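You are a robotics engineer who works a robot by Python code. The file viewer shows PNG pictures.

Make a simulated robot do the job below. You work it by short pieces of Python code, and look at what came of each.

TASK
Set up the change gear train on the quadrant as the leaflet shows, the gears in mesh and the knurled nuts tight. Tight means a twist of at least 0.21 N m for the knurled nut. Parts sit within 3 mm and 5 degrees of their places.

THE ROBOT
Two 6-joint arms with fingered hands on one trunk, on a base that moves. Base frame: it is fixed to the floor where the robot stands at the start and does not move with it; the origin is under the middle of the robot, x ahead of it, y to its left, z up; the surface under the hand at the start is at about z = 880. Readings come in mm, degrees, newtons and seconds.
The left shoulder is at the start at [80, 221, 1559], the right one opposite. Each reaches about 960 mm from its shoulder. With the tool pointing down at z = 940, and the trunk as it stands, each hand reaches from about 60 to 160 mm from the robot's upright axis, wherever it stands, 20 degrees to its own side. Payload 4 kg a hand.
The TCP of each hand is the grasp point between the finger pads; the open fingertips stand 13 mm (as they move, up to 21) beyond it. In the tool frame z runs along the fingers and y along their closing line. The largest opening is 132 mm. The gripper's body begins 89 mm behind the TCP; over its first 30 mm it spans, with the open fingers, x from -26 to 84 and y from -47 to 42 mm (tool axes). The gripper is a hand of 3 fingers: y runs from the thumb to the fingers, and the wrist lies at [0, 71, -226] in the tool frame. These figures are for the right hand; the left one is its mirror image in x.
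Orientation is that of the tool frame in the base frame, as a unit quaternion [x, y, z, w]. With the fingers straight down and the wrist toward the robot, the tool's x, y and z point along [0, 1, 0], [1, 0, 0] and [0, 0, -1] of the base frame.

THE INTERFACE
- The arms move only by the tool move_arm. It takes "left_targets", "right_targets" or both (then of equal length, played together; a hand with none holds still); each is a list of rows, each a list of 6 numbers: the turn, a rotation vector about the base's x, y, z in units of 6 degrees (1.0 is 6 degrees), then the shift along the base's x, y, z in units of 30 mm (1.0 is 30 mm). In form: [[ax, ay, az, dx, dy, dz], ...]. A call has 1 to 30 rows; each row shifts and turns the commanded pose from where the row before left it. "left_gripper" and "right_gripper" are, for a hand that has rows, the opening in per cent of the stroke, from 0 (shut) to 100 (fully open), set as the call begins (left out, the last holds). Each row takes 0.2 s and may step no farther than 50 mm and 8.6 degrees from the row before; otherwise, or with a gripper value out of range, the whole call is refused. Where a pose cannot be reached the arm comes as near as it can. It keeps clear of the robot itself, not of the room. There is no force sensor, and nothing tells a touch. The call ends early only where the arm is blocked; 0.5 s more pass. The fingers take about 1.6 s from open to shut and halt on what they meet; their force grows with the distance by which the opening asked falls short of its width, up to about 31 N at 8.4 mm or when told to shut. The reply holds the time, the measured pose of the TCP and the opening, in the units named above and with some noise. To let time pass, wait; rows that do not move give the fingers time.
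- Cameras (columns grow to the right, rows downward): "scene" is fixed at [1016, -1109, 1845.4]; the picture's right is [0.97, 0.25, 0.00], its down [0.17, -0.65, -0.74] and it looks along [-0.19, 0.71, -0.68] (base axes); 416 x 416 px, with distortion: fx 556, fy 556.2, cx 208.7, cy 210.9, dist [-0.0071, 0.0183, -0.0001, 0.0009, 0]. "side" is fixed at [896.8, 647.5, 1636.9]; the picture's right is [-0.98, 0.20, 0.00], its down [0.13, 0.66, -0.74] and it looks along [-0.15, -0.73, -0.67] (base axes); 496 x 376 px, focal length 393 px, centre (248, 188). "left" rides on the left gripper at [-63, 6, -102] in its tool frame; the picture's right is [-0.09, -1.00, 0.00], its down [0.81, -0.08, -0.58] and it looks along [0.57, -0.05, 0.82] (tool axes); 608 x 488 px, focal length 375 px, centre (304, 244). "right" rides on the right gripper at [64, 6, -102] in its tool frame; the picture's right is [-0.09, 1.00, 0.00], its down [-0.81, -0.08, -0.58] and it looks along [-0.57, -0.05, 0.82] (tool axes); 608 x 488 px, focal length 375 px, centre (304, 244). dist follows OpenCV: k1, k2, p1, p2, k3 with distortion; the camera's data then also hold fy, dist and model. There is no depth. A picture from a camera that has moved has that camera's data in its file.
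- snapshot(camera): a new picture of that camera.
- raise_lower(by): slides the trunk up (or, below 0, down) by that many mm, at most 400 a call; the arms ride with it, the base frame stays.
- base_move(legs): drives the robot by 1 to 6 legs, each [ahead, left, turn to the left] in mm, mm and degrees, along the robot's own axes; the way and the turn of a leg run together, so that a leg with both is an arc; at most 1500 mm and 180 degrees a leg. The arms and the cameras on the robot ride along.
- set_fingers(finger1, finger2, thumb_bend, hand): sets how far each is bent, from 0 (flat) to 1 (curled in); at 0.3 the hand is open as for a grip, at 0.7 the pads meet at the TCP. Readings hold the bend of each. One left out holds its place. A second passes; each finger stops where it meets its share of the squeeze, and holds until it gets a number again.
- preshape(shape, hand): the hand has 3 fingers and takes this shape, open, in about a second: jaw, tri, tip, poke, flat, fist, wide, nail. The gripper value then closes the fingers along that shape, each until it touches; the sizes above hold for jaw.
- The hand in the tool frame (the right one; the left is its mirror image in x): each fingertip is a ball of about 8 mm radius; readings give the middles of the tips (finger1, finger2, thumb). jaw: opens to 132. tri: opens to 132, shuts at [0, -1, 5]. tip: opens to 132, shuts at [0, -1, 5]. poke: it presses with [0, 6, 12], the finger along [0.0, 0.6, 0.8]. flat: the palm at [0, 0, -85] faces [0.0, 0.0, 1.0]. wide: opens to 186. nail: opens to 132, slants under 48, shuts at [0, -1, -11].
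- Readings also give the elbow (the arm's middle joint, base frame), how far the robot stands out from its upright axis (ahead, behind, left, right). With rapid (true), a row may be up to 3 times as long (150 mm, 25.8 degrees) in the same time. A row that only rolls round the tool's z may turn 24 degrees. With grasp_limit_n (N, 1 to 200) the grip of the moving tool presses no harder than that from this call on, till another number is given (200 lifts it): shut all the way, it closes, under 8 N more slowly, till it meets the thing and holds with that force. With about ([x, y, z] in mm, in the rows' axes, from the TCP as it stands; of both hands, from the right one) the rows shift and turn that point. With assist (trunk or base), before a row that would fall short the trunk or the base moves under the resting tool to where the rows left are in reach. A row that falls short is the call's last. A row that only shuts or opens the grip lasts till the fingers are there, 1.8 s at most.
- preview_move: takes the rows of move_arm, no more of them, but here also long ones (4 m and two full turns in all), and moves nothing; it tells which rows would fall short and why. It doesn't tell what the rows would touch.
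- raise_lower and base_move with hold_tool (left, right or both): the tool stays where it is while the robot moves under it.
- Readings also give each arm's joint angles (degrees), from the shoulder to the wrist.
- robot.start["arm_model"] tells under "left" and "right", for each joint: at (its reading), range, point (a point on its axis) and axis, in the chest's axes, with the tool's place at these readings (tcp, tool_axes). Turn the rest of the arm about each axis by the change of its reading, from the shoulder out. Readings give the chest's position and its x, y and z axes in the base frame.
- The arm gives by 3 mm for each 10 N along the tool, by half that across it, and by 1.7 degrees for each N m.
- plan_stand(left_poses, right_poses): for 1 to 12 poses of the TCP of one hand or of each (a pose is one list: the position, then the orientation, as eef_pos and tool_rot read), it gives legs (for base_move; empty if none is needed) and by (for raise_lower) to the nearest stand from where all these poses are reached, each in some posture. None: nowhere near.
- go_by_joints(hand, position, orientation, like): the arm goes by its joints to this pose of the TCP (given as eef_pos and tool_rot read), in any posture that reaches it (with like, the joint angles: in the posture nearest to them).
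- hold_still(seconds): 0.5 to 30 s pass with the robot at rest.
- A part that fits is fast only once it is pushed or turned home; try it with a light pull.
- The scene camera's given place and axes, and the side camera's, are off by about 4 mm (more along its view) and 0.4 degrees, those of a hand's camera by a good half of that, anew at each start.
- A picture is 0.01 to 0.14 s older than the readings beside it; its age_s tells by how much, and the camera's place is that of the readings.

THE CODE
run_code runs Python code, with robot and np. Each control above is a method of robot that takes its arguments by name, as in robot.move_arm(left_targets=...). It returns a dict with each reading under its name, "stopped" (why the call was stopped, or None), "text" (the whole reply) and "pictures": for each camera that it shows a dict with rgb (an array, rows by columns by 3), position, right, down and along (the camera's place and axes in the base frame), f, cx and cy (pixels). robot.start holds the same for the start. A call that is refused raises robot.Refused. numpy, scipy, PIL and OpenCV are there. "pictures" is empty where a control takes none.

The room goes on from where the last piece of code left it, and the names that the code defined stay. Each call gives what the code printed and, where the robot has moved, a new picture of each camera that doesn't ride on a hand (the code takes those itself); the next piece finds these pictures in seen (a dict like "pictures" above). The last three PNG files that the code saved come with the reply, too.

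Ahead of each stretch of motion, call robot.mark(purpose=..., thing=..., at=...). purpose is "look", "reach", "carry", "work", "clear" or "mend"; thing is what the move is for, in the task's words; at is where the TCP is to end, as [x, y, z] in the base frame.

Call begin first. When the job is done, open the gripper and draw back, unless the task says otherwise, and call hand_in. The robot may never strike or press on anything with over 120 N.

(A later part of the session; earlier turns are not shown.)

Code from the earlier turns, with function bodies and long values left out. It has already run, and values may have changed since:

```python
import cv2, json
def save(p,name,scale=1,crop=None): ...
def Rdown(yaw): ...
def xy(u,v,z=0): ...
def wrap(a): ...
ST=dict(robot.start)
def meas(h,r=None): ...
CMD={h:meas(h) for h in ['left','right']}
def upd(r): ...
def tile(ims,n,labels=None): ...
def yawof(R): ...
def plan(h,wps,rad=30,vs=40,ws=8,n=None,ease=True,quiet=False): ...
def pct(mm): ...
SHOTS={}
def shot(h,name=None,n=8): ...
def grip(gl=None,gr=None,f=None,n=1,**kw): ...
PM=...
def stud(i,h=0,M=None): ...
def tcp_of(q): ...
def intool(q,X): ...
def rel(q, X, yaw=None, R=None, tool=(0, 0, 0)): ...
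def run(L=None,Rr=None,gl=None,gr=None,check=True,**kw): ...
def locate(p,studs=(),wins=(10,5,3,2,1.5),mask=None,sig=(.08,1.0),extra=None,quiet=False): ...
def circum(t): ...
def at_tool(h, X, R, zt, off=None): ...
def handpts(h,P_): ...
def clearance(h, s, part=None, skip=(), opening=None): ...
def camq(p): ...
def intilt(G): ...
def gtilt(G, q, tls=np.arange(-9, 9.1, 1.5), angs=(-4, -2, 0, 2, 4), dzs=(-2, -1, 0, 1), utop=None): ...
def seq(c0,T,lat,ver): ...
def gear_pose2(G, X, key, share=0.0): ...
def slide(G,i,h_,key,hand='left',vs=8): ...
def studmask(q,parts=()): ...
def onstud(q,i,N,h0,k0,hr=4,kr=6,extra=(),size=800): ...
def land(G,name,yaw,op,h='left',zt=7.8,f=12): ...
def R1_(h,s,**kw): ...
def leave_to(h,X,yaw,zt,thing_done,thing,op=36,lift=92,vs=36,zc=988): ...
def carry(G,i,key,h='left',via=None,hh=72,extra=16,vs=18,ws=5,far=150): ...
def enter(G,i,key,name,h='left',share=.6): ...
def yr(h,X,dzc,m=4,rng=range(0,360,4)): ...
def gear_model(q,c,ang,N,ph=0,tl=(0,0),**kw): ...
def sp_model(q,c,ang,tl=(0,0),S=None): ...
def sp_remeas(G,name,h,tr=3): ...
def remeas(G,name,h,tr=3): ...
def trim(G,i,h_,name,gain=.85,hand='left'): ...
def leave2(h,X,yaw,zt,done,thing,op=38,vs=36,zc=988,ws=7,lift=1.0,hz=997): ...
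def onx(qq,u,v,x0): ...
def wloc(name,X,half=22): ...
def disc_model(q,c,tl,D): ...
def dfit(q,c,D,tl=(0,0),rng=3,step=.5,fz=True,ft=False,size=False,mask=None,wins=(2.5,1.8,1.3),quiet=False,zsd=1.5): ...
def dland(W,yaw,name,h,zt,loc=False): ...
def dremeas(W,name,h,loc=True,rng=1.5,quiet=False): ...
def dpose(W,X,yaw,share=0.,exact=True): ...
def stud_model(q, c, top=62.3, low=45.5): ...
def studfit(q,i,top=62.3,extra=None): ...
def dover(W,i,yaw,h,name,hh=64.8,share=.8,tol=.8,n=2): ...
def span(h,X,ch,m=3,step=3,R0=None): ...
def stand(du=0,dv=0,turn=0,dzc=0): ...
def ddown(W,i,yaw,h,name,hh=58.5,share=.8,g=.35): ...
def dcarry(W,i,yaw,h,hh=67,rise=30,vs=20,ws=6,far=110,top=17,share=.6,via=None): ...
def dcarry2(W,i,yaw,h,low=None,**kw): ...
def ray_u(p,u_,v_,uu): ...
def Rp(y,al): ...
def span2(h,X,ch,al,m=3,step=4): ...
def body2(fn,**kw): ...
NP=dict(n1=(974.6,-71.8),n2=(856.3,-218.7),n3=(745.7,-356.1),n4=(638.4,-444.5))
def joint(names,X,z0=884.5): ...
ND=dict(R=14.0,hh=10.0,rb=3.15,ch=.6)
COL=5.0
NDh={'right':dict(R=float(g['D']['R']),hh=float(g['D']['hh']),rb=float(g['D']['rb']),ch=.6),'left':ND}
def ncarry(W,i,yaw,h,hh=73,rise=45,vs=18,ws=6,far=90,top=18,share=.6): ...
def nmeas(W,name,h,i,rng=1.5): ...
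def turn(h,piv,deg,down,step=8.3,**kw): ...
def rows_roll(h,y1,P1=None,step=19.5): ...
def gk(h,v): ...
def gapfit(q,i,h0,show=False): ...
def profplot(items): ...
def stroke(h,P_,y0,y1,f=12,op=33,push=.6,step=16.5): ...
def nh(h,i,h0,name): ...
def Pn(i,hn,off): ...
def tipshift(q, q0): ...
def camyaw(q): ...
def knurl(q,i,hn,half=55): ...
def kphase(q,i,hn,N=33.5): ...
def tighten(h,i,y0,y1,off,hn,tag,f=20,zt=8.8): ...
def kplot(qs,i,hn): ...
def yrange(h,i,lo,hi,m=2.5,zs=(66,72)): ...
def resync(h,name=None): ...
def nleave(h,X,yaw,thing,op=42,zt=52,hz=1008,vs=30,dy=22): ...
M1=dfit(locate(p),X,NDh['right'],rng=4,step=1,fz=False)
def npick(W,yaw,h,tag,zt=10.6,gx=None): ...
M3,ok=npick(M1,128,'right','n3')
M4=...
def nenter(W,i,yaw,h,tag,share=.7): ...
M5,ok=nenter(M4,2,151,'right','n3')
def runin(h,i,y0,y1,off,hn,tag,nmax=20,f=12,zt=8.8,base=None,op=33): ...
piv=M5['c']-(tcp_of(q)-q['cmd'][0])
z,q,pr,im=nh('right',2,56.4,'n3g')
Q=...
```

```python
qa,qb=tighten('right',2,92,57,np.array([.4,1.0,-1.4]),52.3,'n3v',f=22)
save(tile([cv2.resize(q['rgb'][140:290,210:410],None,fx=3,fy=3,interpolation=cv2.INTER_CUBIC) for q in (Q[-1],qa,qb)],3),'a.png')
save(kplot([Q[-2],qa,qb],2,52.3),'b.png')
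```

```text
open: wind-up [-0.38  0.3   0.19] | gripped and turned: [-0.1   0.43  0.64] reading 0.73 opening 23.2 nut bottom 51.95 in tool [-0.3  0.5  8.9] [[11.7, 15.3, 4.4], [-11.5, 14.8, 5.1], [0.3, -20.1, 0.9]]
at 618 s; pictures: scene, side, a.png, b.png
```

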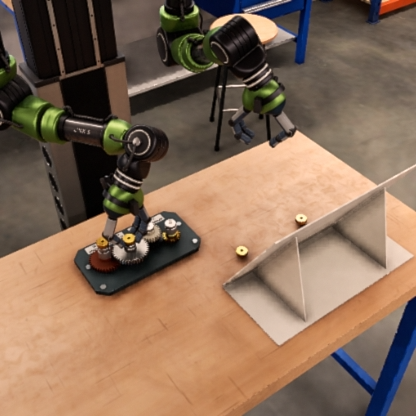

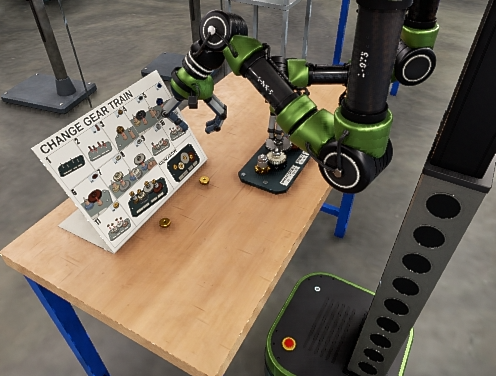

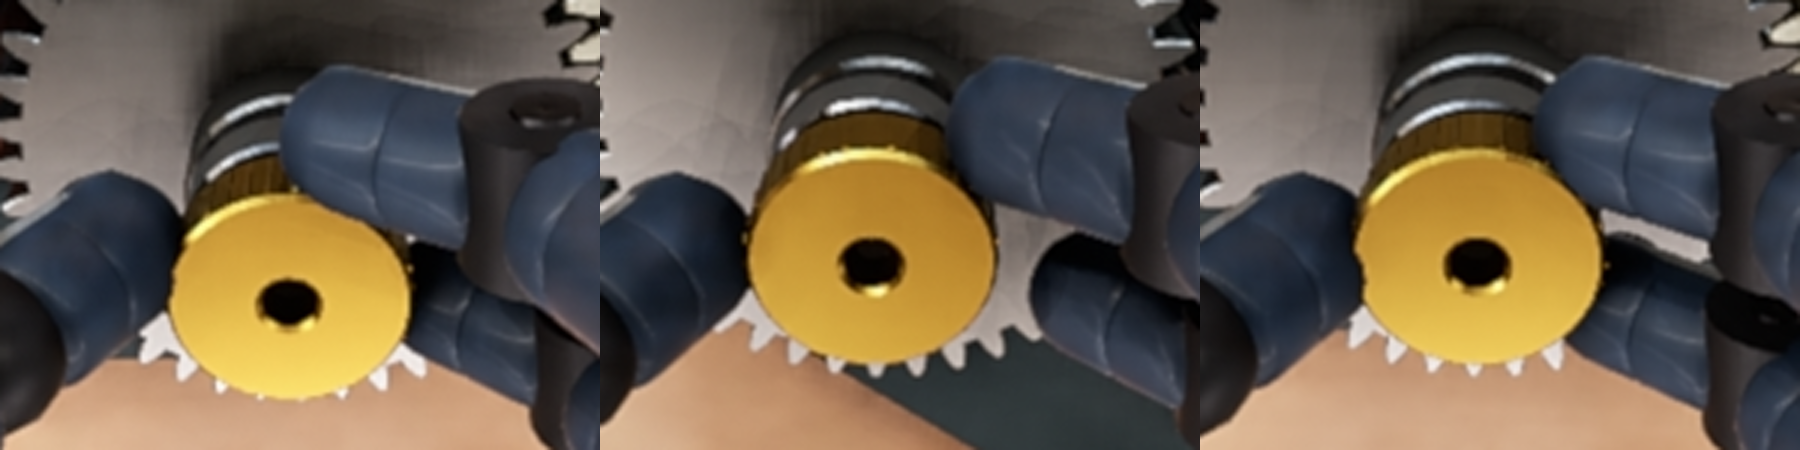

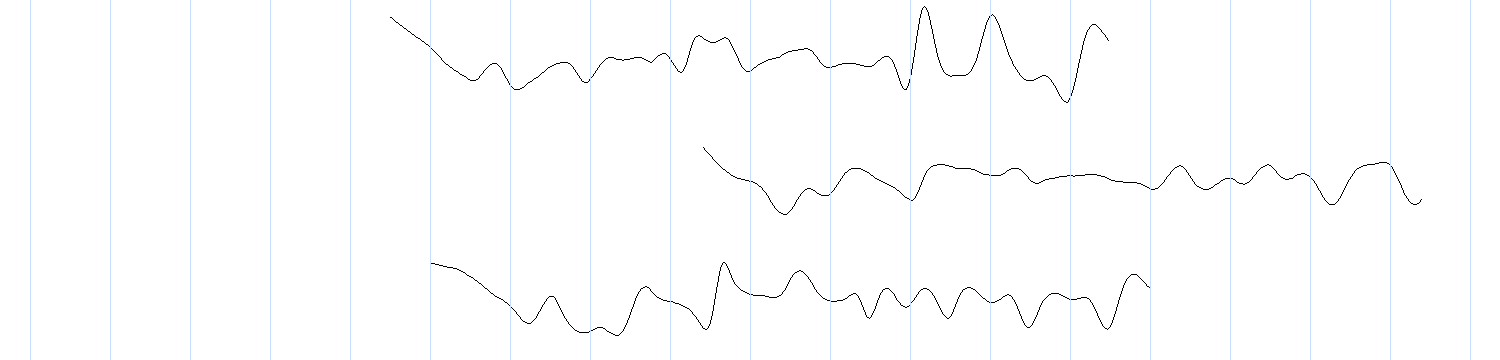

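```python
print('first nut: loaded',camyaw(locate(SHOTS['n4v1'],quiet=True)),'released in place',camyaw(locate(SHOTS['n4w'],quiet=True)))
for k in range(4):
    q=locate(shot('right',None,n=4),quiet=True); print(np.round(camyaw(q),2),np.round(q['n'][:3],3))
# knurl phase against the world, for the pictures around the last stroke
for nm in ('n3s13','n3s14','n3s15','n3v0','n3v1'):
    q=locate(SHOTS[nm],quiet=True); A,g=knurl(q,2,52.1,32); ph=[]
    for N_ in (34,36,38,40):
        F=np.sum(g*np.hanning(len(g))*np.exp(-1j*np.radians(A)*N_)); ph.append((N_,round(abs(F)),round(np.degrees(-np.angle(F))/N_%(360/N_),1)))
    print(nm,ph)
```

```text
first nut: loaded [0.03 0.13 0.86] released in place [0.02 0.15 0.43]
[-0.1   0.43  0.64] [-0.02  0.    0.01]
[-0.09  0.43  0.62] [-0.01 -0.   -0.  ]
[-0.09  0.43  0.63] [-0.01 -0.    0.  ]
[-0.09  0.43  0.62] [-0.01 -0.   -0.  ]
n3s13 [(34, 28, np.float64(8.1)), (36, 59, np.float64(6.1)), (38, 85, np.float64(3.8)), (40, 103, np.float64(1.7))]
n3s14 [(34, 102, np.float64(3.6)), (36, 108, np.float64(0.6)), (38, 111, np.float64(7.5)), (40, 103, np.float64(5.0))]
n3s15 [(34, 115, np.float64(9.7)), (36, 101, np.float64(7.2)), (38, 80, np.float64(4.8)), (40, 56, np.float64(2.5))]
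n3v0 [(34, 26, np.float64(10.4)), (36, 39, np.float64(9.3)), (38, 39, np.float64(8.3)), (40, 28, np.float64(7.2))]
n3v1 [(34, 118, np.float64(6.0)), (36, 118, np.float64(3.1)), (38, 107, np.float64(0.4)), (40, 97, np.float64(6.9))]
at 618 s; pictures: none, as the robot has not moved
```

```python
qa,qb=tighten('right',2,90,57,np.array([.4,1.0,-1.4]),52.1,'n3w',f=30)
robot.mark(purpose='clear',thing='second knurled nut',at=[float(x) for x in CMD['right'][0]+[0,0,50]])
run(None,[CMD['right']],gr=pct(38)); qc=resync('right','n3x'); print('released',camyaw(qc),round(gapfit(qc,2,52.2)[0],2))
save(tile([cv2.resize(q['rgb'][140:290,210:410],None,fx=3,fy=3,interpolation=cv2.INTER_CUBIC) for q in (qa,qb,qc)],3),'a.png')
save(kplot([locate(SHOTS['n3v1'],quiet=True),qb,qc],2,52.1),'b.png')
```

```text
open: wind-up [-0.33  0.16 -0.1 ] | gripped and turned: [-0.22  0.38  0.75] reading 0.73 opening 20.6 nut bottom 52.28 in tool [-1.9  1.9  8. ] [[12.2, 13.6, 4.8], [-12.0, 17.9, 5.2], [-0.1, -18.0, 3.2]]
t=624.2 right pos [ 614.8 -306.2  959.3] err [ 0.86  0.03 -2.6 ] roterr [-0.55  0.16  0.12] open 39.3
resync [ 0.8  1.3 -1.4]
released [-0.46  0.23  0.15] 52.48
at 624 s; pictures: scene, side, a.png, b.png
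```

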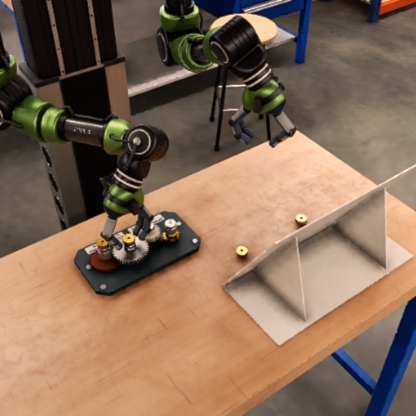

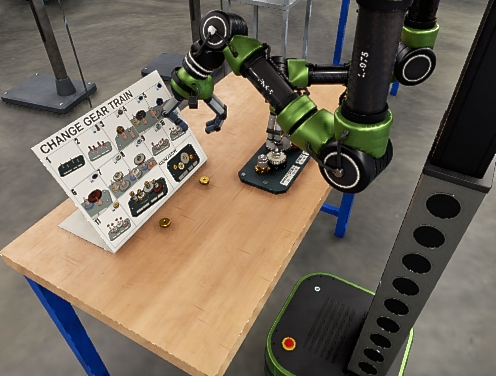

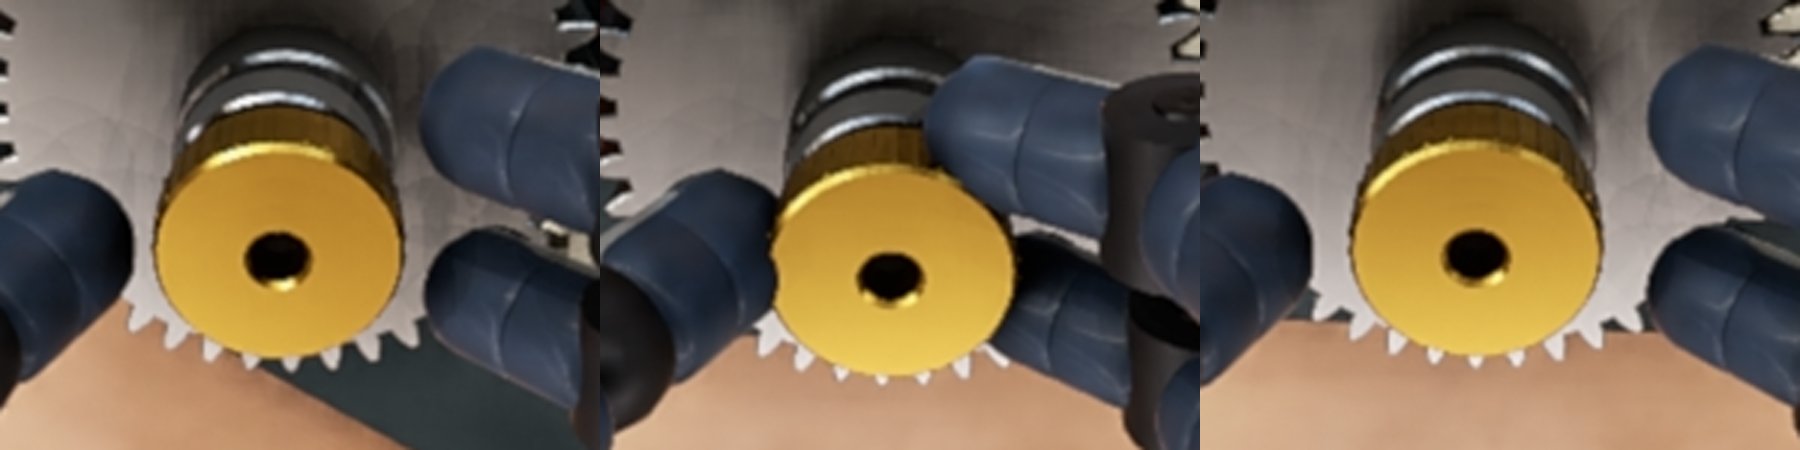

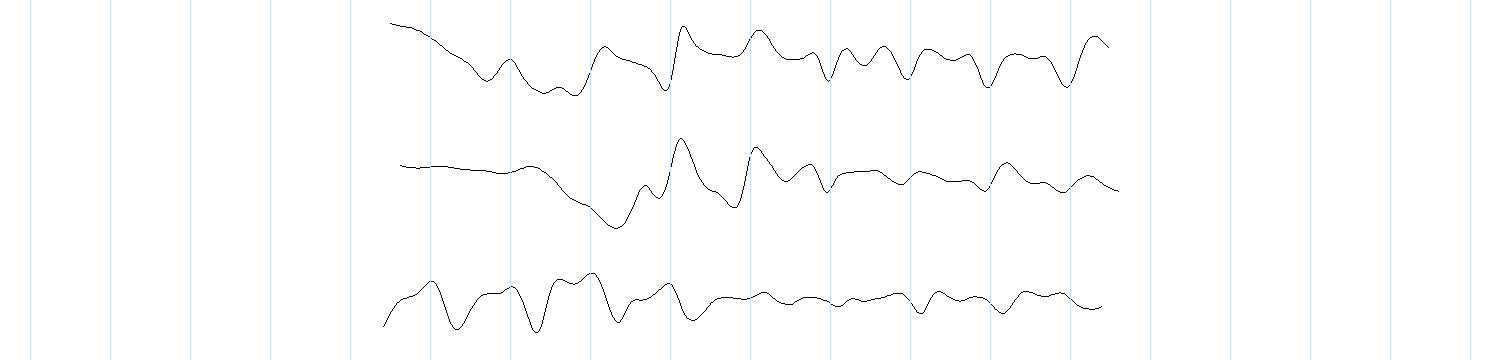

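```python
X=np.r_[NP['n2'],885.]
q=locate(SHOTS['n3d'],quiet=True); qq=camq(SHOTS['n3a']); g=dfit(qq,X,NDh['right'],rng=5,step=1,fz=False)
X=g['c']; CMD['left']=(meas('left')[0]+[0,0,1.],CMD['left'][1])
PL=at_tool('left',X,Rdown(210),52,off=np.array([1.,0,-1.]))
robot.mark(purpose='reach',thing='third knurled nut (the right hand draws back)',at=[float(x) for x in PL[0]])
r=robot.preshape(shape='jaw',hand='left'); upd(r)
park=(xy(-70,700,1040),Rdown(95))
sR=plan('right',[(np.r_[CMD['right'][0][:2],1020],Rdown(78)),park],rad=[20],vs=30,ws=7); assert clearance('right',sR)>4
sL=plan('left',[(np.r_[PL[0][:2],1020],PL[1]),PL],rad=[45],vs=30,ws=7,n=len(sR))
print(min(np.linalg.norm(handpts('left',a)[:,None]-handpts('right',b)[None],axis=2).min() for a,b in zip(sL,sR)))
run(sL,sR,gl=pct(42))
p=shot('left','n2a'); K1=dfit(camq(p),X,ND,rng=6,step=1,fz=False); save(K1['im'],'a.png'); save(p,'b.png',1.5); print(ST['left_fingertips'])
```

```text
disc c [ 856.48 -216.95  885.  ] tilt [0. 0.]  frac 0.88 rms 0.33 in tool [-174.24   43.17   52.42]
right rows 13 min margin 7.4 max joint step 8.3
right clearance {'tips': np.float64(10.0)}
left rows 13 min margin 15.9 max joint step 7.2
155.29838706938182
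t=628.4 left pos [ 854.5 -216.2  937.4] err [-2.99  1.44 -0.6 ] roterr [0.16 0.04 0.25] open 40.8
t=628.4 right pos [ 488.3 -504.3 1037.8] err [-2.94 -0.73 -2.2 ] roterr [-0.11 -0.12 -0.07] open 39.1
disc c [ 852.55 -217.21  885.  ] tilt [0. 0.]  frac 0.84 rms 0.26 in tool [-1.18  1.27 53.5 ]
[[-11.9, 28.6, 5.0], [12.5, 28.6, 6.2], [0.4, -29.8, 4.6]]
at 628 s; pictures: scene, side, a.png, b.png
```

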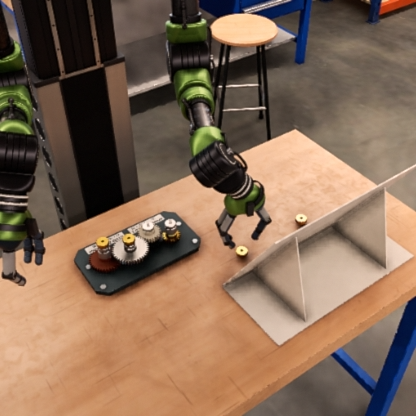

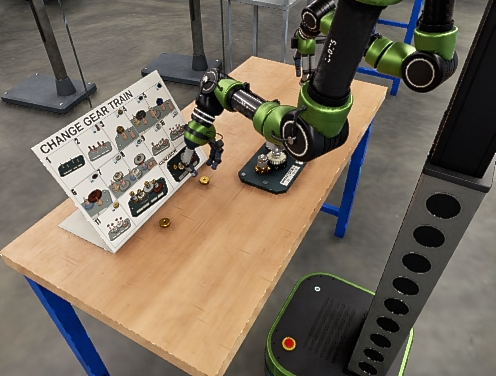

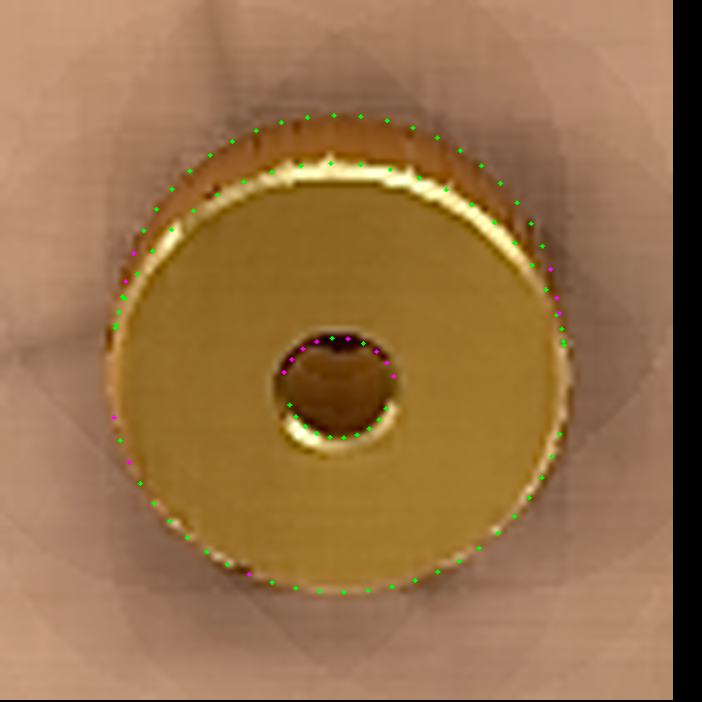

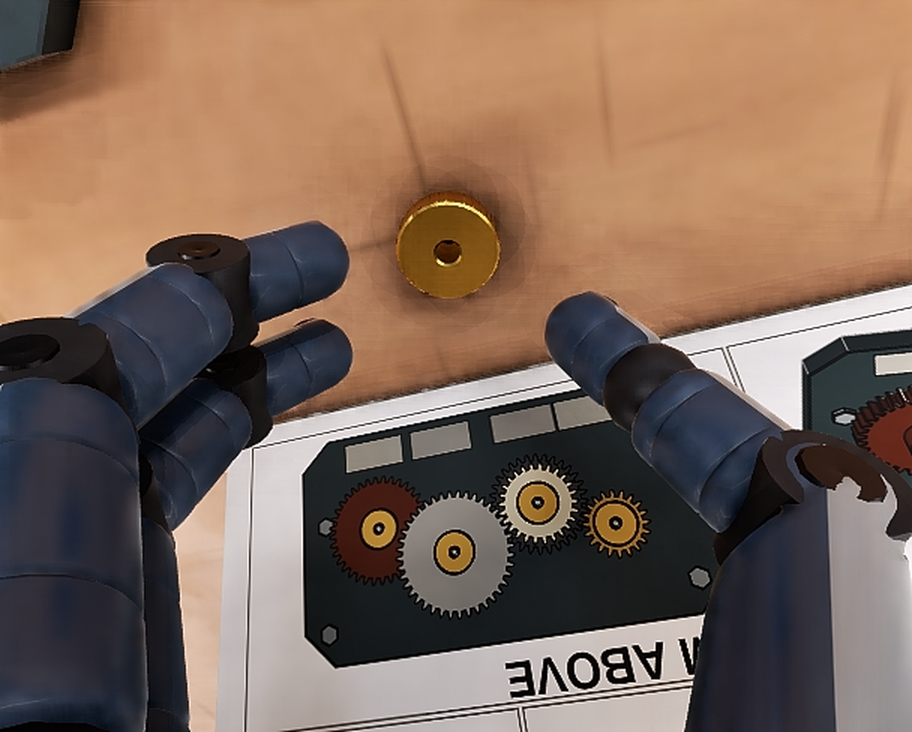

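```python
K3,ok=npick(K1,210,'left','n2',zt=10.6); save(K3['im'],'c.png')
if ok:
    robot.mark(purpose='carry',thing='third knurled nut onto the spindle',at=[float(v) for v in stud(0,72)])
    s=ncarry(K3,0,210,'left',hh=73,top=18); run(s)
    K4=nmeas(K3,'n2d','left',0); save(K4['im'],'a.png'); save(K4['q'],'b.png',1.5)
```

```text
t=629.7 left pos [ 857.3 -216.7  895.2] err [-0.5   1.01  0.1 ] roterr [0.16 0.04 0.25] open 40.8
disc c [ 853.25 -217.72  884.66] tilt [0. 0.]  frac 0.78 rms 0.27 in tool [-3.22  3.22 11.14]
t=631.0 left pos [ 857.2 -216.5  894.9] err [-0.6   1.21 -0.2 ] roterr [0.16 0.04 0.25] open 20.7
left tips [[-11.7, 19.1, 5.1], [12.7, 16.7, 4.4], [0.3, -17.3, 3.7]] [0.63, 0.65, 0.64]
[-1.   3.  11.3] 20.7
disc c [ 853.91 -217.16  884.77] tilt [-0.6  -2.01]  frac 0.59 rms 0.27 in tool [-3.14  2.39 10.73]
finger side z 11.21 thumb side z 10.20 x-tilt -1.5
left rows 16 min margin 1.3 max joint step 3.9
left clearance {'tips': np.float64(11.6), 'part': np.float64(5.3)}
Traceback (most recent call last):
  File "code254", line 4, in <module>
    s=ncarry(K3,0,210,'left',hh=73,top=18); run(s)
                                            ~~~^^^
  File "code43", line 10, in run
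    if m<1.5: raise Halt(f'{h} margin {m}')
              ^^^^^^^^^^^^^^^^^^^^^^^^^^^^^
Halt: left margin 1.2786094964280892
at 631 s; pictures: scene, side, c.png
```

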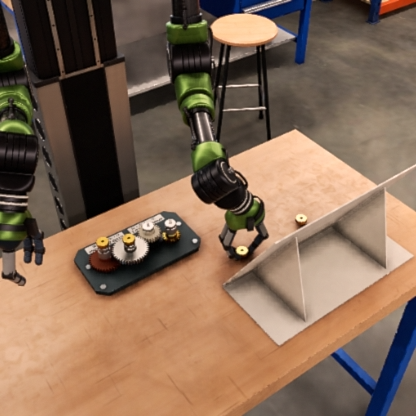

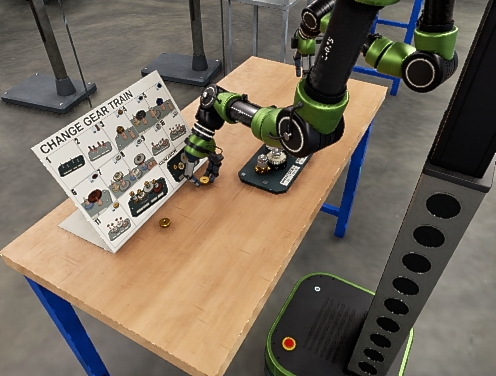

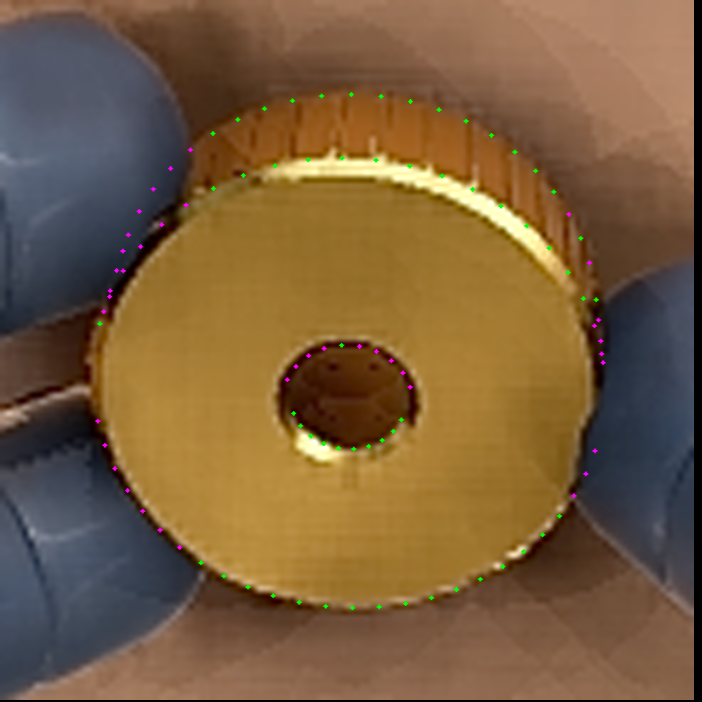

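```python
s=ncarry(K3,0,205,'left',hh=73,top=18); run(s)
K4=nmeas(K3,'n2d','left',0); save(K4['im'],'a.png'); save(K4['q'],'b.png',1.5)
```

```text
left rows 16 min margin 3.9 max joint step 3.9
left clearance {'tips': np.float64(11.6), 'part': np.float64(5.3)}
t=634.7 left pos [ 689.  -222.5  978. ] err [ 0.78 -0.63  0.16] roterr [-0.04 -0.08  0.43] open 19.8
n2d: nut bottom h 69.01 off [2.04 0.53] tilt [-0.8 -0.3] frac 0.62 | in tool [-3.    2.16  9.79] | tcp h 83.72 tcp-cmd [ 1.51 -0.42  0.48] open 19.8
at 635 s; pictures: scene, side, a.png, b.png
```

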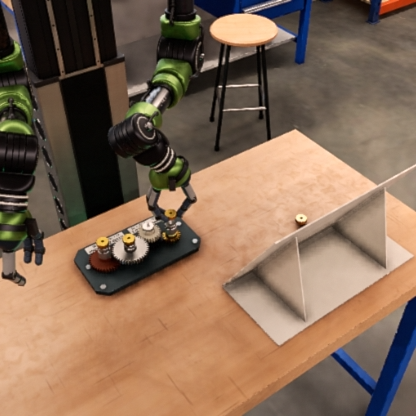

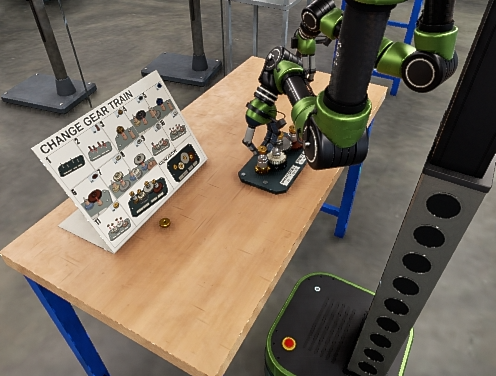

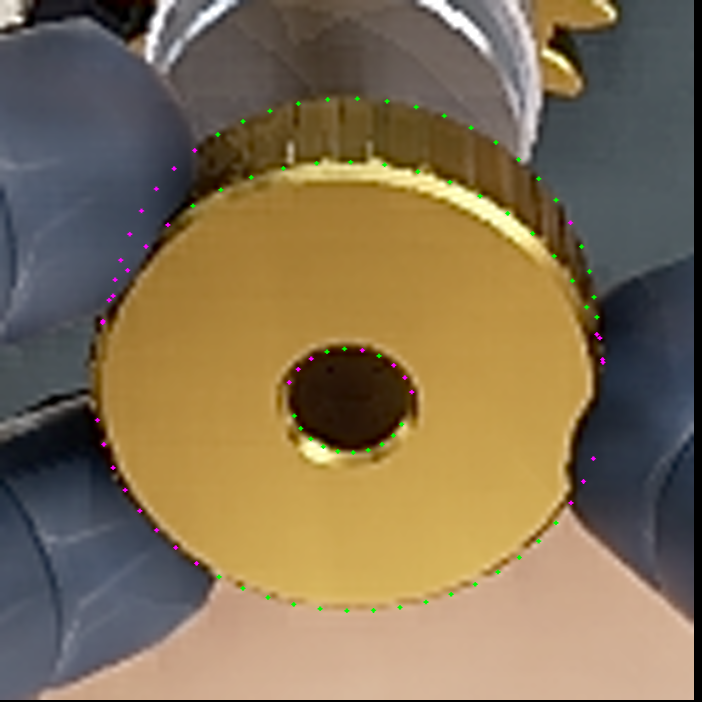

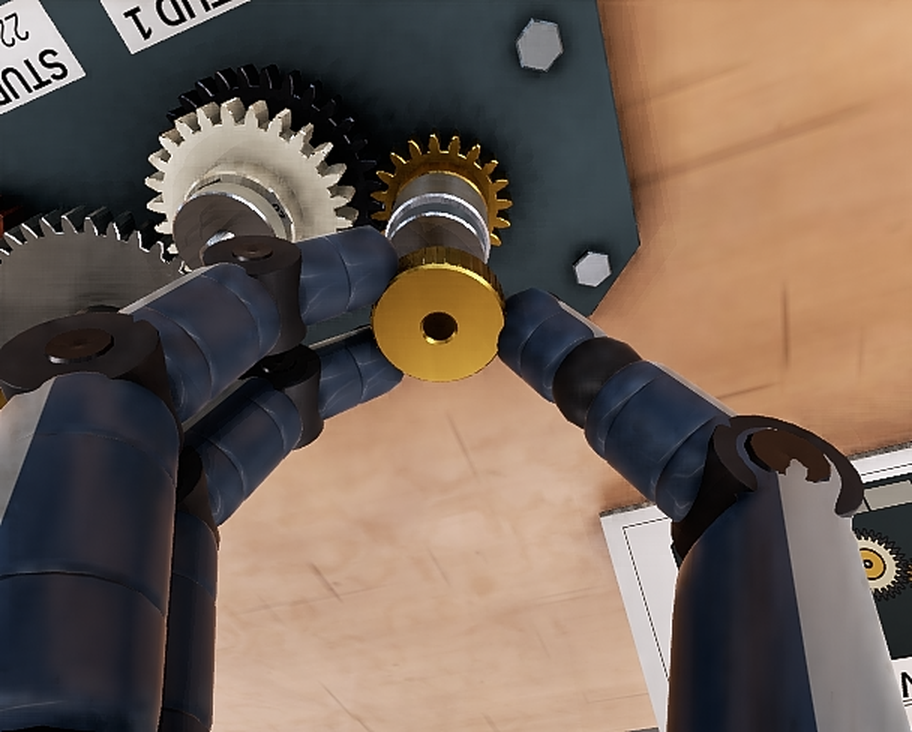

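```python
K5,ok=nenter(K4,0,208,'left','n2'); save(K5['im'],'a.png')
if ok:
    robot.mark(purpose='work',thing='third knurled nut',at=[float(v) for v in stud(0,67)])
    q=K5['q']; piv=K5['c']-(tcp_of(q)-q['cmd'][0]); turn('left',piv,-98,max(1.5,K5['c'][2]-PM['z']-COL-54.6))
    z,q,pr,im=nh('left',0,56.4,'n2g'); print(np.round(tcp_of(q)-q['cmd'][0],1),camyaw(q),ST['left_fingertips']); save(q,'b.png',1.5)
```

```text
t=635.6 left pos [ 686.8 -224.   973.3] err [-0.03 -1.85 -0.33] roterr [0.07 0.22 0.42] open 19.8
n2e0: nut bottom h 63.34 off [ 0.51 -0.89] tilt [0.2 0.2] frac 0.67 | in tool [-3.04  2.57 10.88] | tcp h 79.12 tcp-cmd [ 1.84 -1.3   0.1 ] open 19.8
t=636.6 left pos [ 687.1 -223.8  966.5] err [ 0.66 -2.26 -0.83] roterr [0.22 0.3  0.25] open 19.8
n2f: nut bottom h 57.39 off [ 0.75 -0.05] tilt [-0.3  0.1] frac 0.65 | in tool [-3.2   2.55 10.93] | tcp h 73.27 tcp-cmd [ 2.45 -1.16  0.54] open 19.8
t=639.7 left pos [ 682.3 -224.7  964.1] err [ 1.98 -1.28 -0.44] roterr [-0.3  -0.22  0.04] open 20.7
   n2g nut bottom 55.92 in tool [-4.2  1.4  9.3]
[ 0.3 -0.4  0.2] [-0.21 -0.2   0.19] [[-12.3, 17.4, 4.5], [12.4, 14.6, 4.6], [0.2, -19.7, 4.0]]
at 640 s; pictures: scene, side, a.png, b.png
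```

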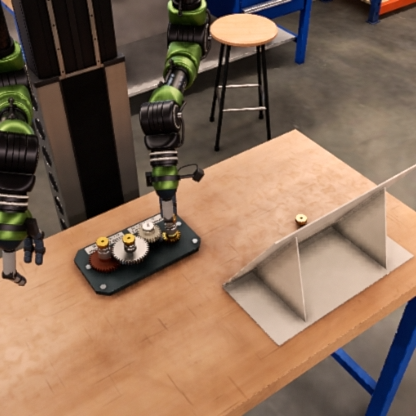

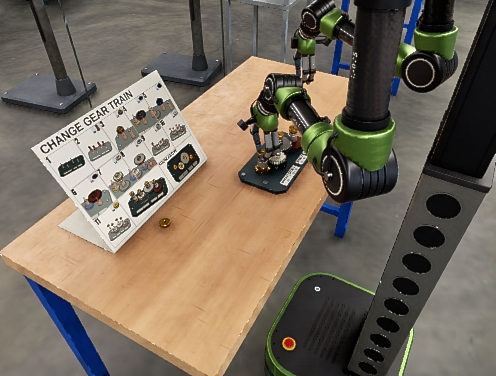

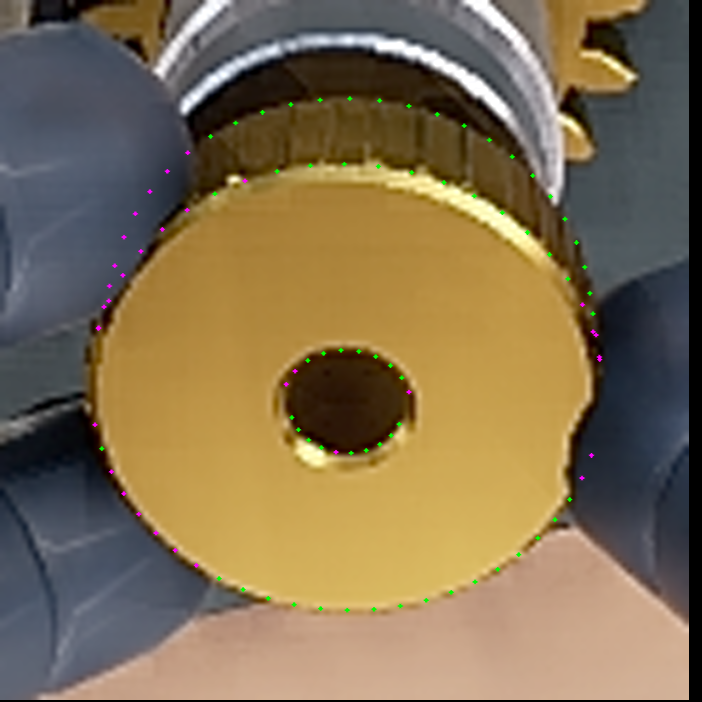

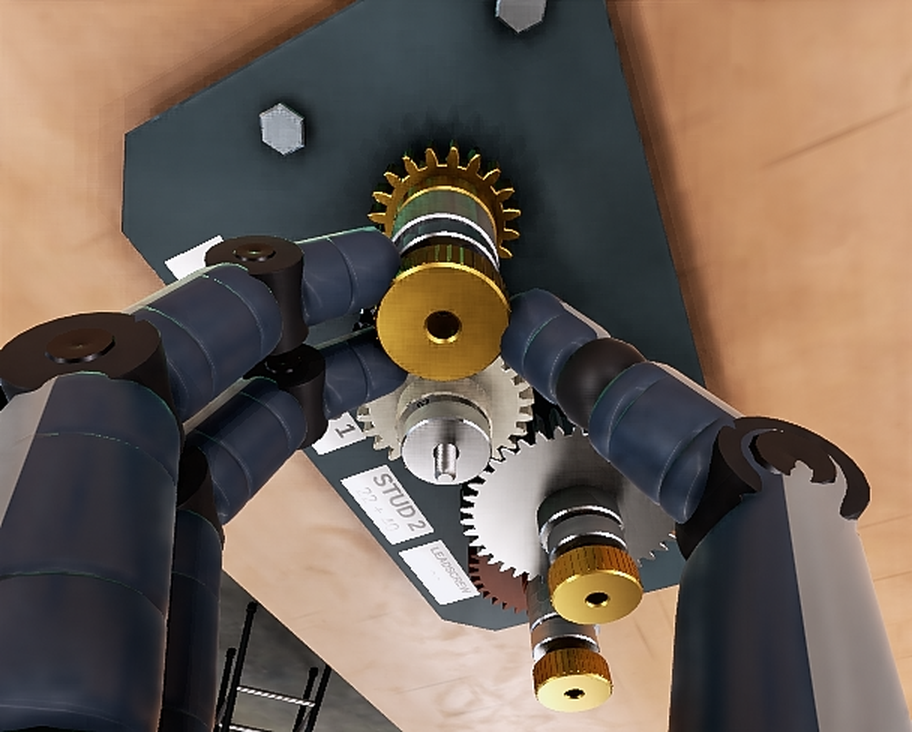

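```python
GX={'left':(-2.0,.7),'right':(0,0)}
def runin(h,i,y0,y1,off,hn,tag,nmax=20,f=12,zt=8.8,base=None,op=33,stop=52.2,Z=None):
    Q=[]; off=np.array(off,float); Z=Z or []; Wn=[] if base is None else list(base)
    for k in range(nmax):
        P_=np.r_[stud(i)[:2],PM['z']+hn+COL+zt+.6]-off
        R1_(h,[CMD[h]]+rows_roll(h,y0,P_,step=20.5),rapid=True,verbose=False,**gk(h,pct(op))); o=ST[h+'_opening']
        R1_(h,[CMD[h]]+rows_roll(h,y1,P_-[0,0,.6],step=17),rapid=True,grasp_limit_n=f,verbose=False,**gk(h,0))
        q=locate(shot(h,tag+'%d'%k,n=4),quiet=True); z=gapfit(q,i,hn)[0]; t=intool(q,stud(i,z+COL))-np.r_[GX[h],0]; Q.append(q); Z.append(z)
        hn=.4*z+.6*(hn-abs(y0-y1)/400); d=tcp_of(q)-q['cmd'][0]; off[2]=.4*off[2]+.6*d[2]; w=camyaw(q)[2]; b=np.median(Wn) if Wn else w
        print('%2d t %.0f open %.1f grip %.1f nut %.2f est %.2f wind-up %.2f (base %.2f) in tool'%(k,ST['time_s'],o,ST[h+'_opening'],z,hn,w,b),np.round(t,1),'tcp-cmd',np.round(d,1))
        if (w-b>.38 and hn<53.3) or hn<stop or not 17<ST[h+'_opening']<26 or abs(t[0])>3.0 or abs(t[1])>4: break
        if len(Z)>=5 and Z[-5]-Z[-1]<.25: print('no advance'); break
        Wn.append(w)
    return hn,Q,off,Wn
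hn,Q,off,Wn=runin('left',0,211,110,[1.2,.9,.2],56.0,'n2s',nmax=18,stop=52.3,zt=9.3)
save(profplot([(str(k),)+gapfit(q,0,54)[1:3] for k,q in list(enumerate(Q))[-7:]]),'a.png'); save(Q[-1],'b.png',1.5)
```

```text
0 t 645 open 34.5 grip 20.0 nut 55.71 est 55.73 wind-up 0.28 (base 0.28) in tool [-0.8 -2.1  9.3] tcp-cmd [-1.9  1.2 -0. ]
 1 t 651 open 34.4 grip 21.8 nut 55.29 est 55.41 wind-up 0.48 (base 0.28) in tool [-0.3 -1.   9.6] tcp-cmd [-1.1  0.4 -0.1]
 2 t 656 open 32.4 grip 21.5 nut 54.97 est 55.08 wind-up 0.00 (base 0.38) in tool [ 0.4 -0.6  9.4] tcp-cmd [-0.3  0.3 -0.4]
 3 t 662 open 33.6 grip 21.3 nut 54.95 est 54.88 wind-up 0.38 (base 0.28) in tool [ 0.7 -1.   9.1] tcp-cmd [-0.2  0.8 -0.5]
 4 t 667 open 32.2 grip 20.4 nut 54.64 est 54.63 wind-up 0.49 (base 0.33) in tool [-0.1 -1.7  9.7] tcp-cmd [-1.1  1.2 -0.2]
 5 t 672 open 34.5 grip 19.4 nut 54.34 est 54.37 wind-up 0.16 (base 0.38) in tool [ 0.8 -1.5  9.6] tcp-cmd [-0.2  1.3 -0.3]
 6 t 678 open 34.0 grip 21.2 nut 54.27 est 54.17 wind-up 0.65 (base 0.33) in tool [-0.7 -2.5  9.5] tcp-cmd [-2.   1.6 -0.2]
 7 t 683 open 31.6 grip 19.9 nut 53.77 est 53.86 wind-up 0.59 (base 0.38) in tool [-0.1 -1.2 10.2] tcp-cmd [-0.9  0.6  0.3]
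 8 t 688 open 33.0 grip 19.8 nut 53.43 est 53.54 wind-up 0.42 (base 0.43) in tool [ 0.8 -0.6  8.9] tcp-cmd [ 0.1  0.4 -0.8]
 9 t 694 open 34.4 grip 21.7 nut 53.34 est 53.31 wind-up 0.49 (base 0.42) in tool [ 0.6 -2.5  9.9] tcp-cmd [-0.8  2.1 -0. ]
10 t 699 open 33.3 grip 22.7 nut 53.20 est 53.11 wind-up 0.52 (base 0.45) in tool [-0.9 -2.  10.2] tcp-cmd [-2.   1.1  0.6]
11 t 705 open 31.7 grip 21.1 nut 52.79 est 52.83 wind-up 0.43 (base 0.48) in tool [-0.  -1.5  9.6] tcp-cmd [-1.   0.9  0.2]
12 t 710 open 32.5 grip 20.6 nut 52.55 est 52.57 wind-up 0.75 (base 0.46) in tool [-0.3 -1.5  9.9] tcp-cmd [-1.3  0.8  0.6]
13 t 715 open 33.8 grip 19.1 nut 52.29 est 52.31 wind-up 0.50 (base 0.48) in tool [ 0.3 -1.6  9.1] tcp-cmd [-0.7  1.1  0. ]
14 t 721 open 34.6 grip 21.2 nut 51.92 est 52.00 wind-up 0.62 (base 0.49) in tool [-3.8 -1.7  9.5] tcp-cmd [-4.6 -0.2  0. ]
at 721 s; pictures: scene, side, a.png, b.png
```

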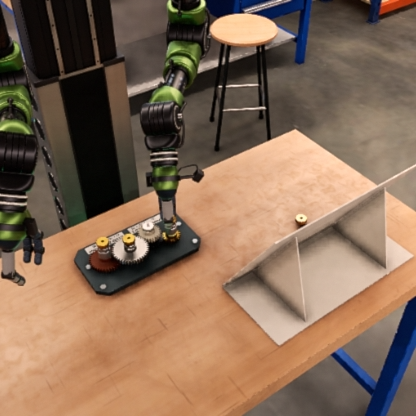

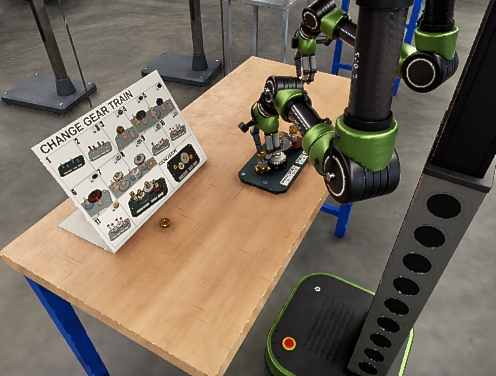

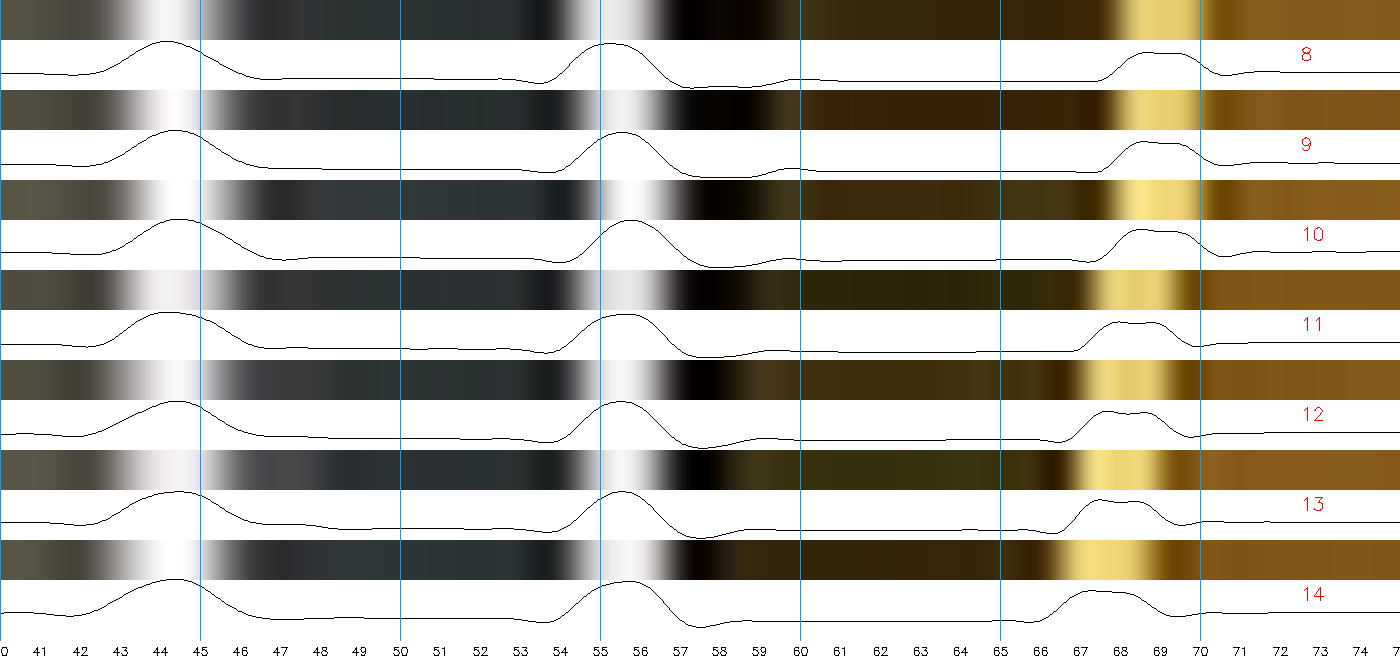

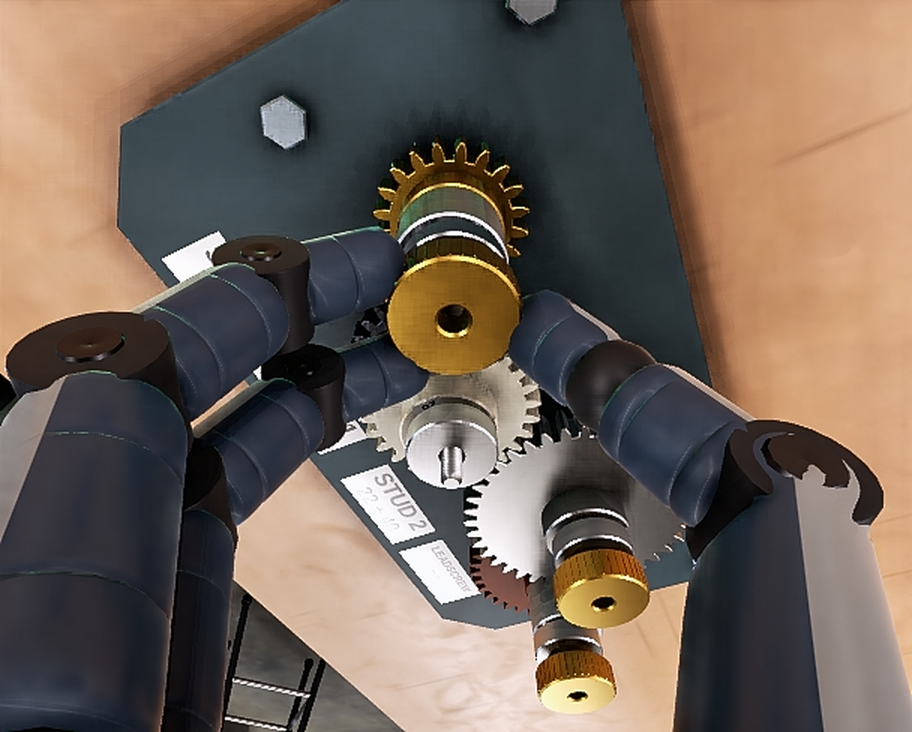

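```python
def kph(q,i,hn,half=28):
    A,g=knurl(q,i,hn,half); F=-np.sum(g*np.hanning(len(g))*np.exp(-1j*np.radians(A)*36)); return (np.degrees(-np.angle(F))/36)%10,abs(F)
def snug(h,i,y0,off,hn,tag,f=30,zt=9.0,step=7,nmax=7):
    P_=np.r_[stud(i)[:2],PM['z']+hn+COL+zt]-off
    R1_(h,[CMD[h]]+rows_roll(h,y0,P_,step=20),rapid=True,verbose=False,**gk(h,pct(35)))
    Q=[]; y=y0; tot=0; last=None; still=0
    def look(lab):
        nonlocal last,tot
        q=locate(shot(h,tag+str(len(Q)),n=4),quiet=True); Q.append(q); ph,am=kph(q,i,hn); d=0 if last is None else (last-ph+1.5)%10-1.5; last=ph; tot+=d
        print(lab,'knurl %.1f (amp %.0f) nut turned %.1f total %.1f'%(ph,am,d,tot),'wind-up',np.round(camyaw(q),2),'reading %.2f'%wrap(yawof(meas(h)[1])-y),'in tool',np.round(intool(q,stud(i,hn+COL))-np.r_[GX[h],0],1),ST[h+'_opening']); return d
    look('open')
    R1_(h,[CMD[h]],grasp_limit_n=f,verbose=False,**gk(h,0)); look('grip')
    for k in range(nmax):
        y-=step; R1_(h,rows_roll(h,y,P_,step=8),verbose=False); d=look('yaw %d'%y)
        still=still+1 if d<2 else 0
        if still>=2: break
    return Q
Q2=snug('left',0,165,np.array([1.2,.9,.1]),52.0,'n2v')
save(kplot(Q2,0,52.0),'b.png')
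```

```text
open knurl 9.5 (amp 72) nut turned 0.0 total 0.0 wind-up [-0.31 -0.35  0.29] reading 0.46 in tool [ 0.1 -2.1  7.9] 34.2
grip knurl 4.9 (amp 439) nut turned 4.6 total 4.6 wind-up [-0.17 -0.13  0.4 ] reading 0.37 in tool [ 0.2 -0.9  6.9] 21.7
yaw 158 knurl 7.3 (amp 112) nut turned 7.6 total 12.2 wind-up [0.1  0.04 1.33] reading 1.22 in tool [-0.  -1.5  7.2] 21.7
yaw 151 knurl 0.8 (amp 816) nut turned 6.5 total 18.7 wind-up [0.15 0.27 0.9 ] reading 0.75 in tool [-0.8 -0.6  7.4] 21.4
yaw 144 knurl 1.0 (amp 1265) nut turned -0.2 total 18.5 wind-up [-0.33  0.17  1.04] reading 0.92 in tool [-1.1 -1.6  7.3] 21.4
yaw 137 knurl 6.1 (amp 1094) nut turned 4.8 total 23.4 wind-up [-0.07  0.24  1.07] reading 1.05 in tool [-1.7 -1.   7.2] 21.4
yaw 130 knurl 0.8 (amp 945) nut turned 5.4 total 28.7 wind-up [-0.21  0.02  1.32] reading 1.11 in tool [-1.8 -1.9  7.4] 21.3
yaw 123 knurl 8.5 (amp 1269) nut turned 2.3 total 31.0 wind-up [-0.26  0.36  1.01] reading 0.97 in tool [-2.7 -1.1  7.1] 20.9
yaw 116 knurl 8.6 (amp 465) nut turned -0.1 total 30.9 wind-up [-0.1   0.36  1.3 ] reading 1.18 in tool [-3.7 -1.3  7.1] 21.2
at 730 s; pictures: scene, side, b.png
```

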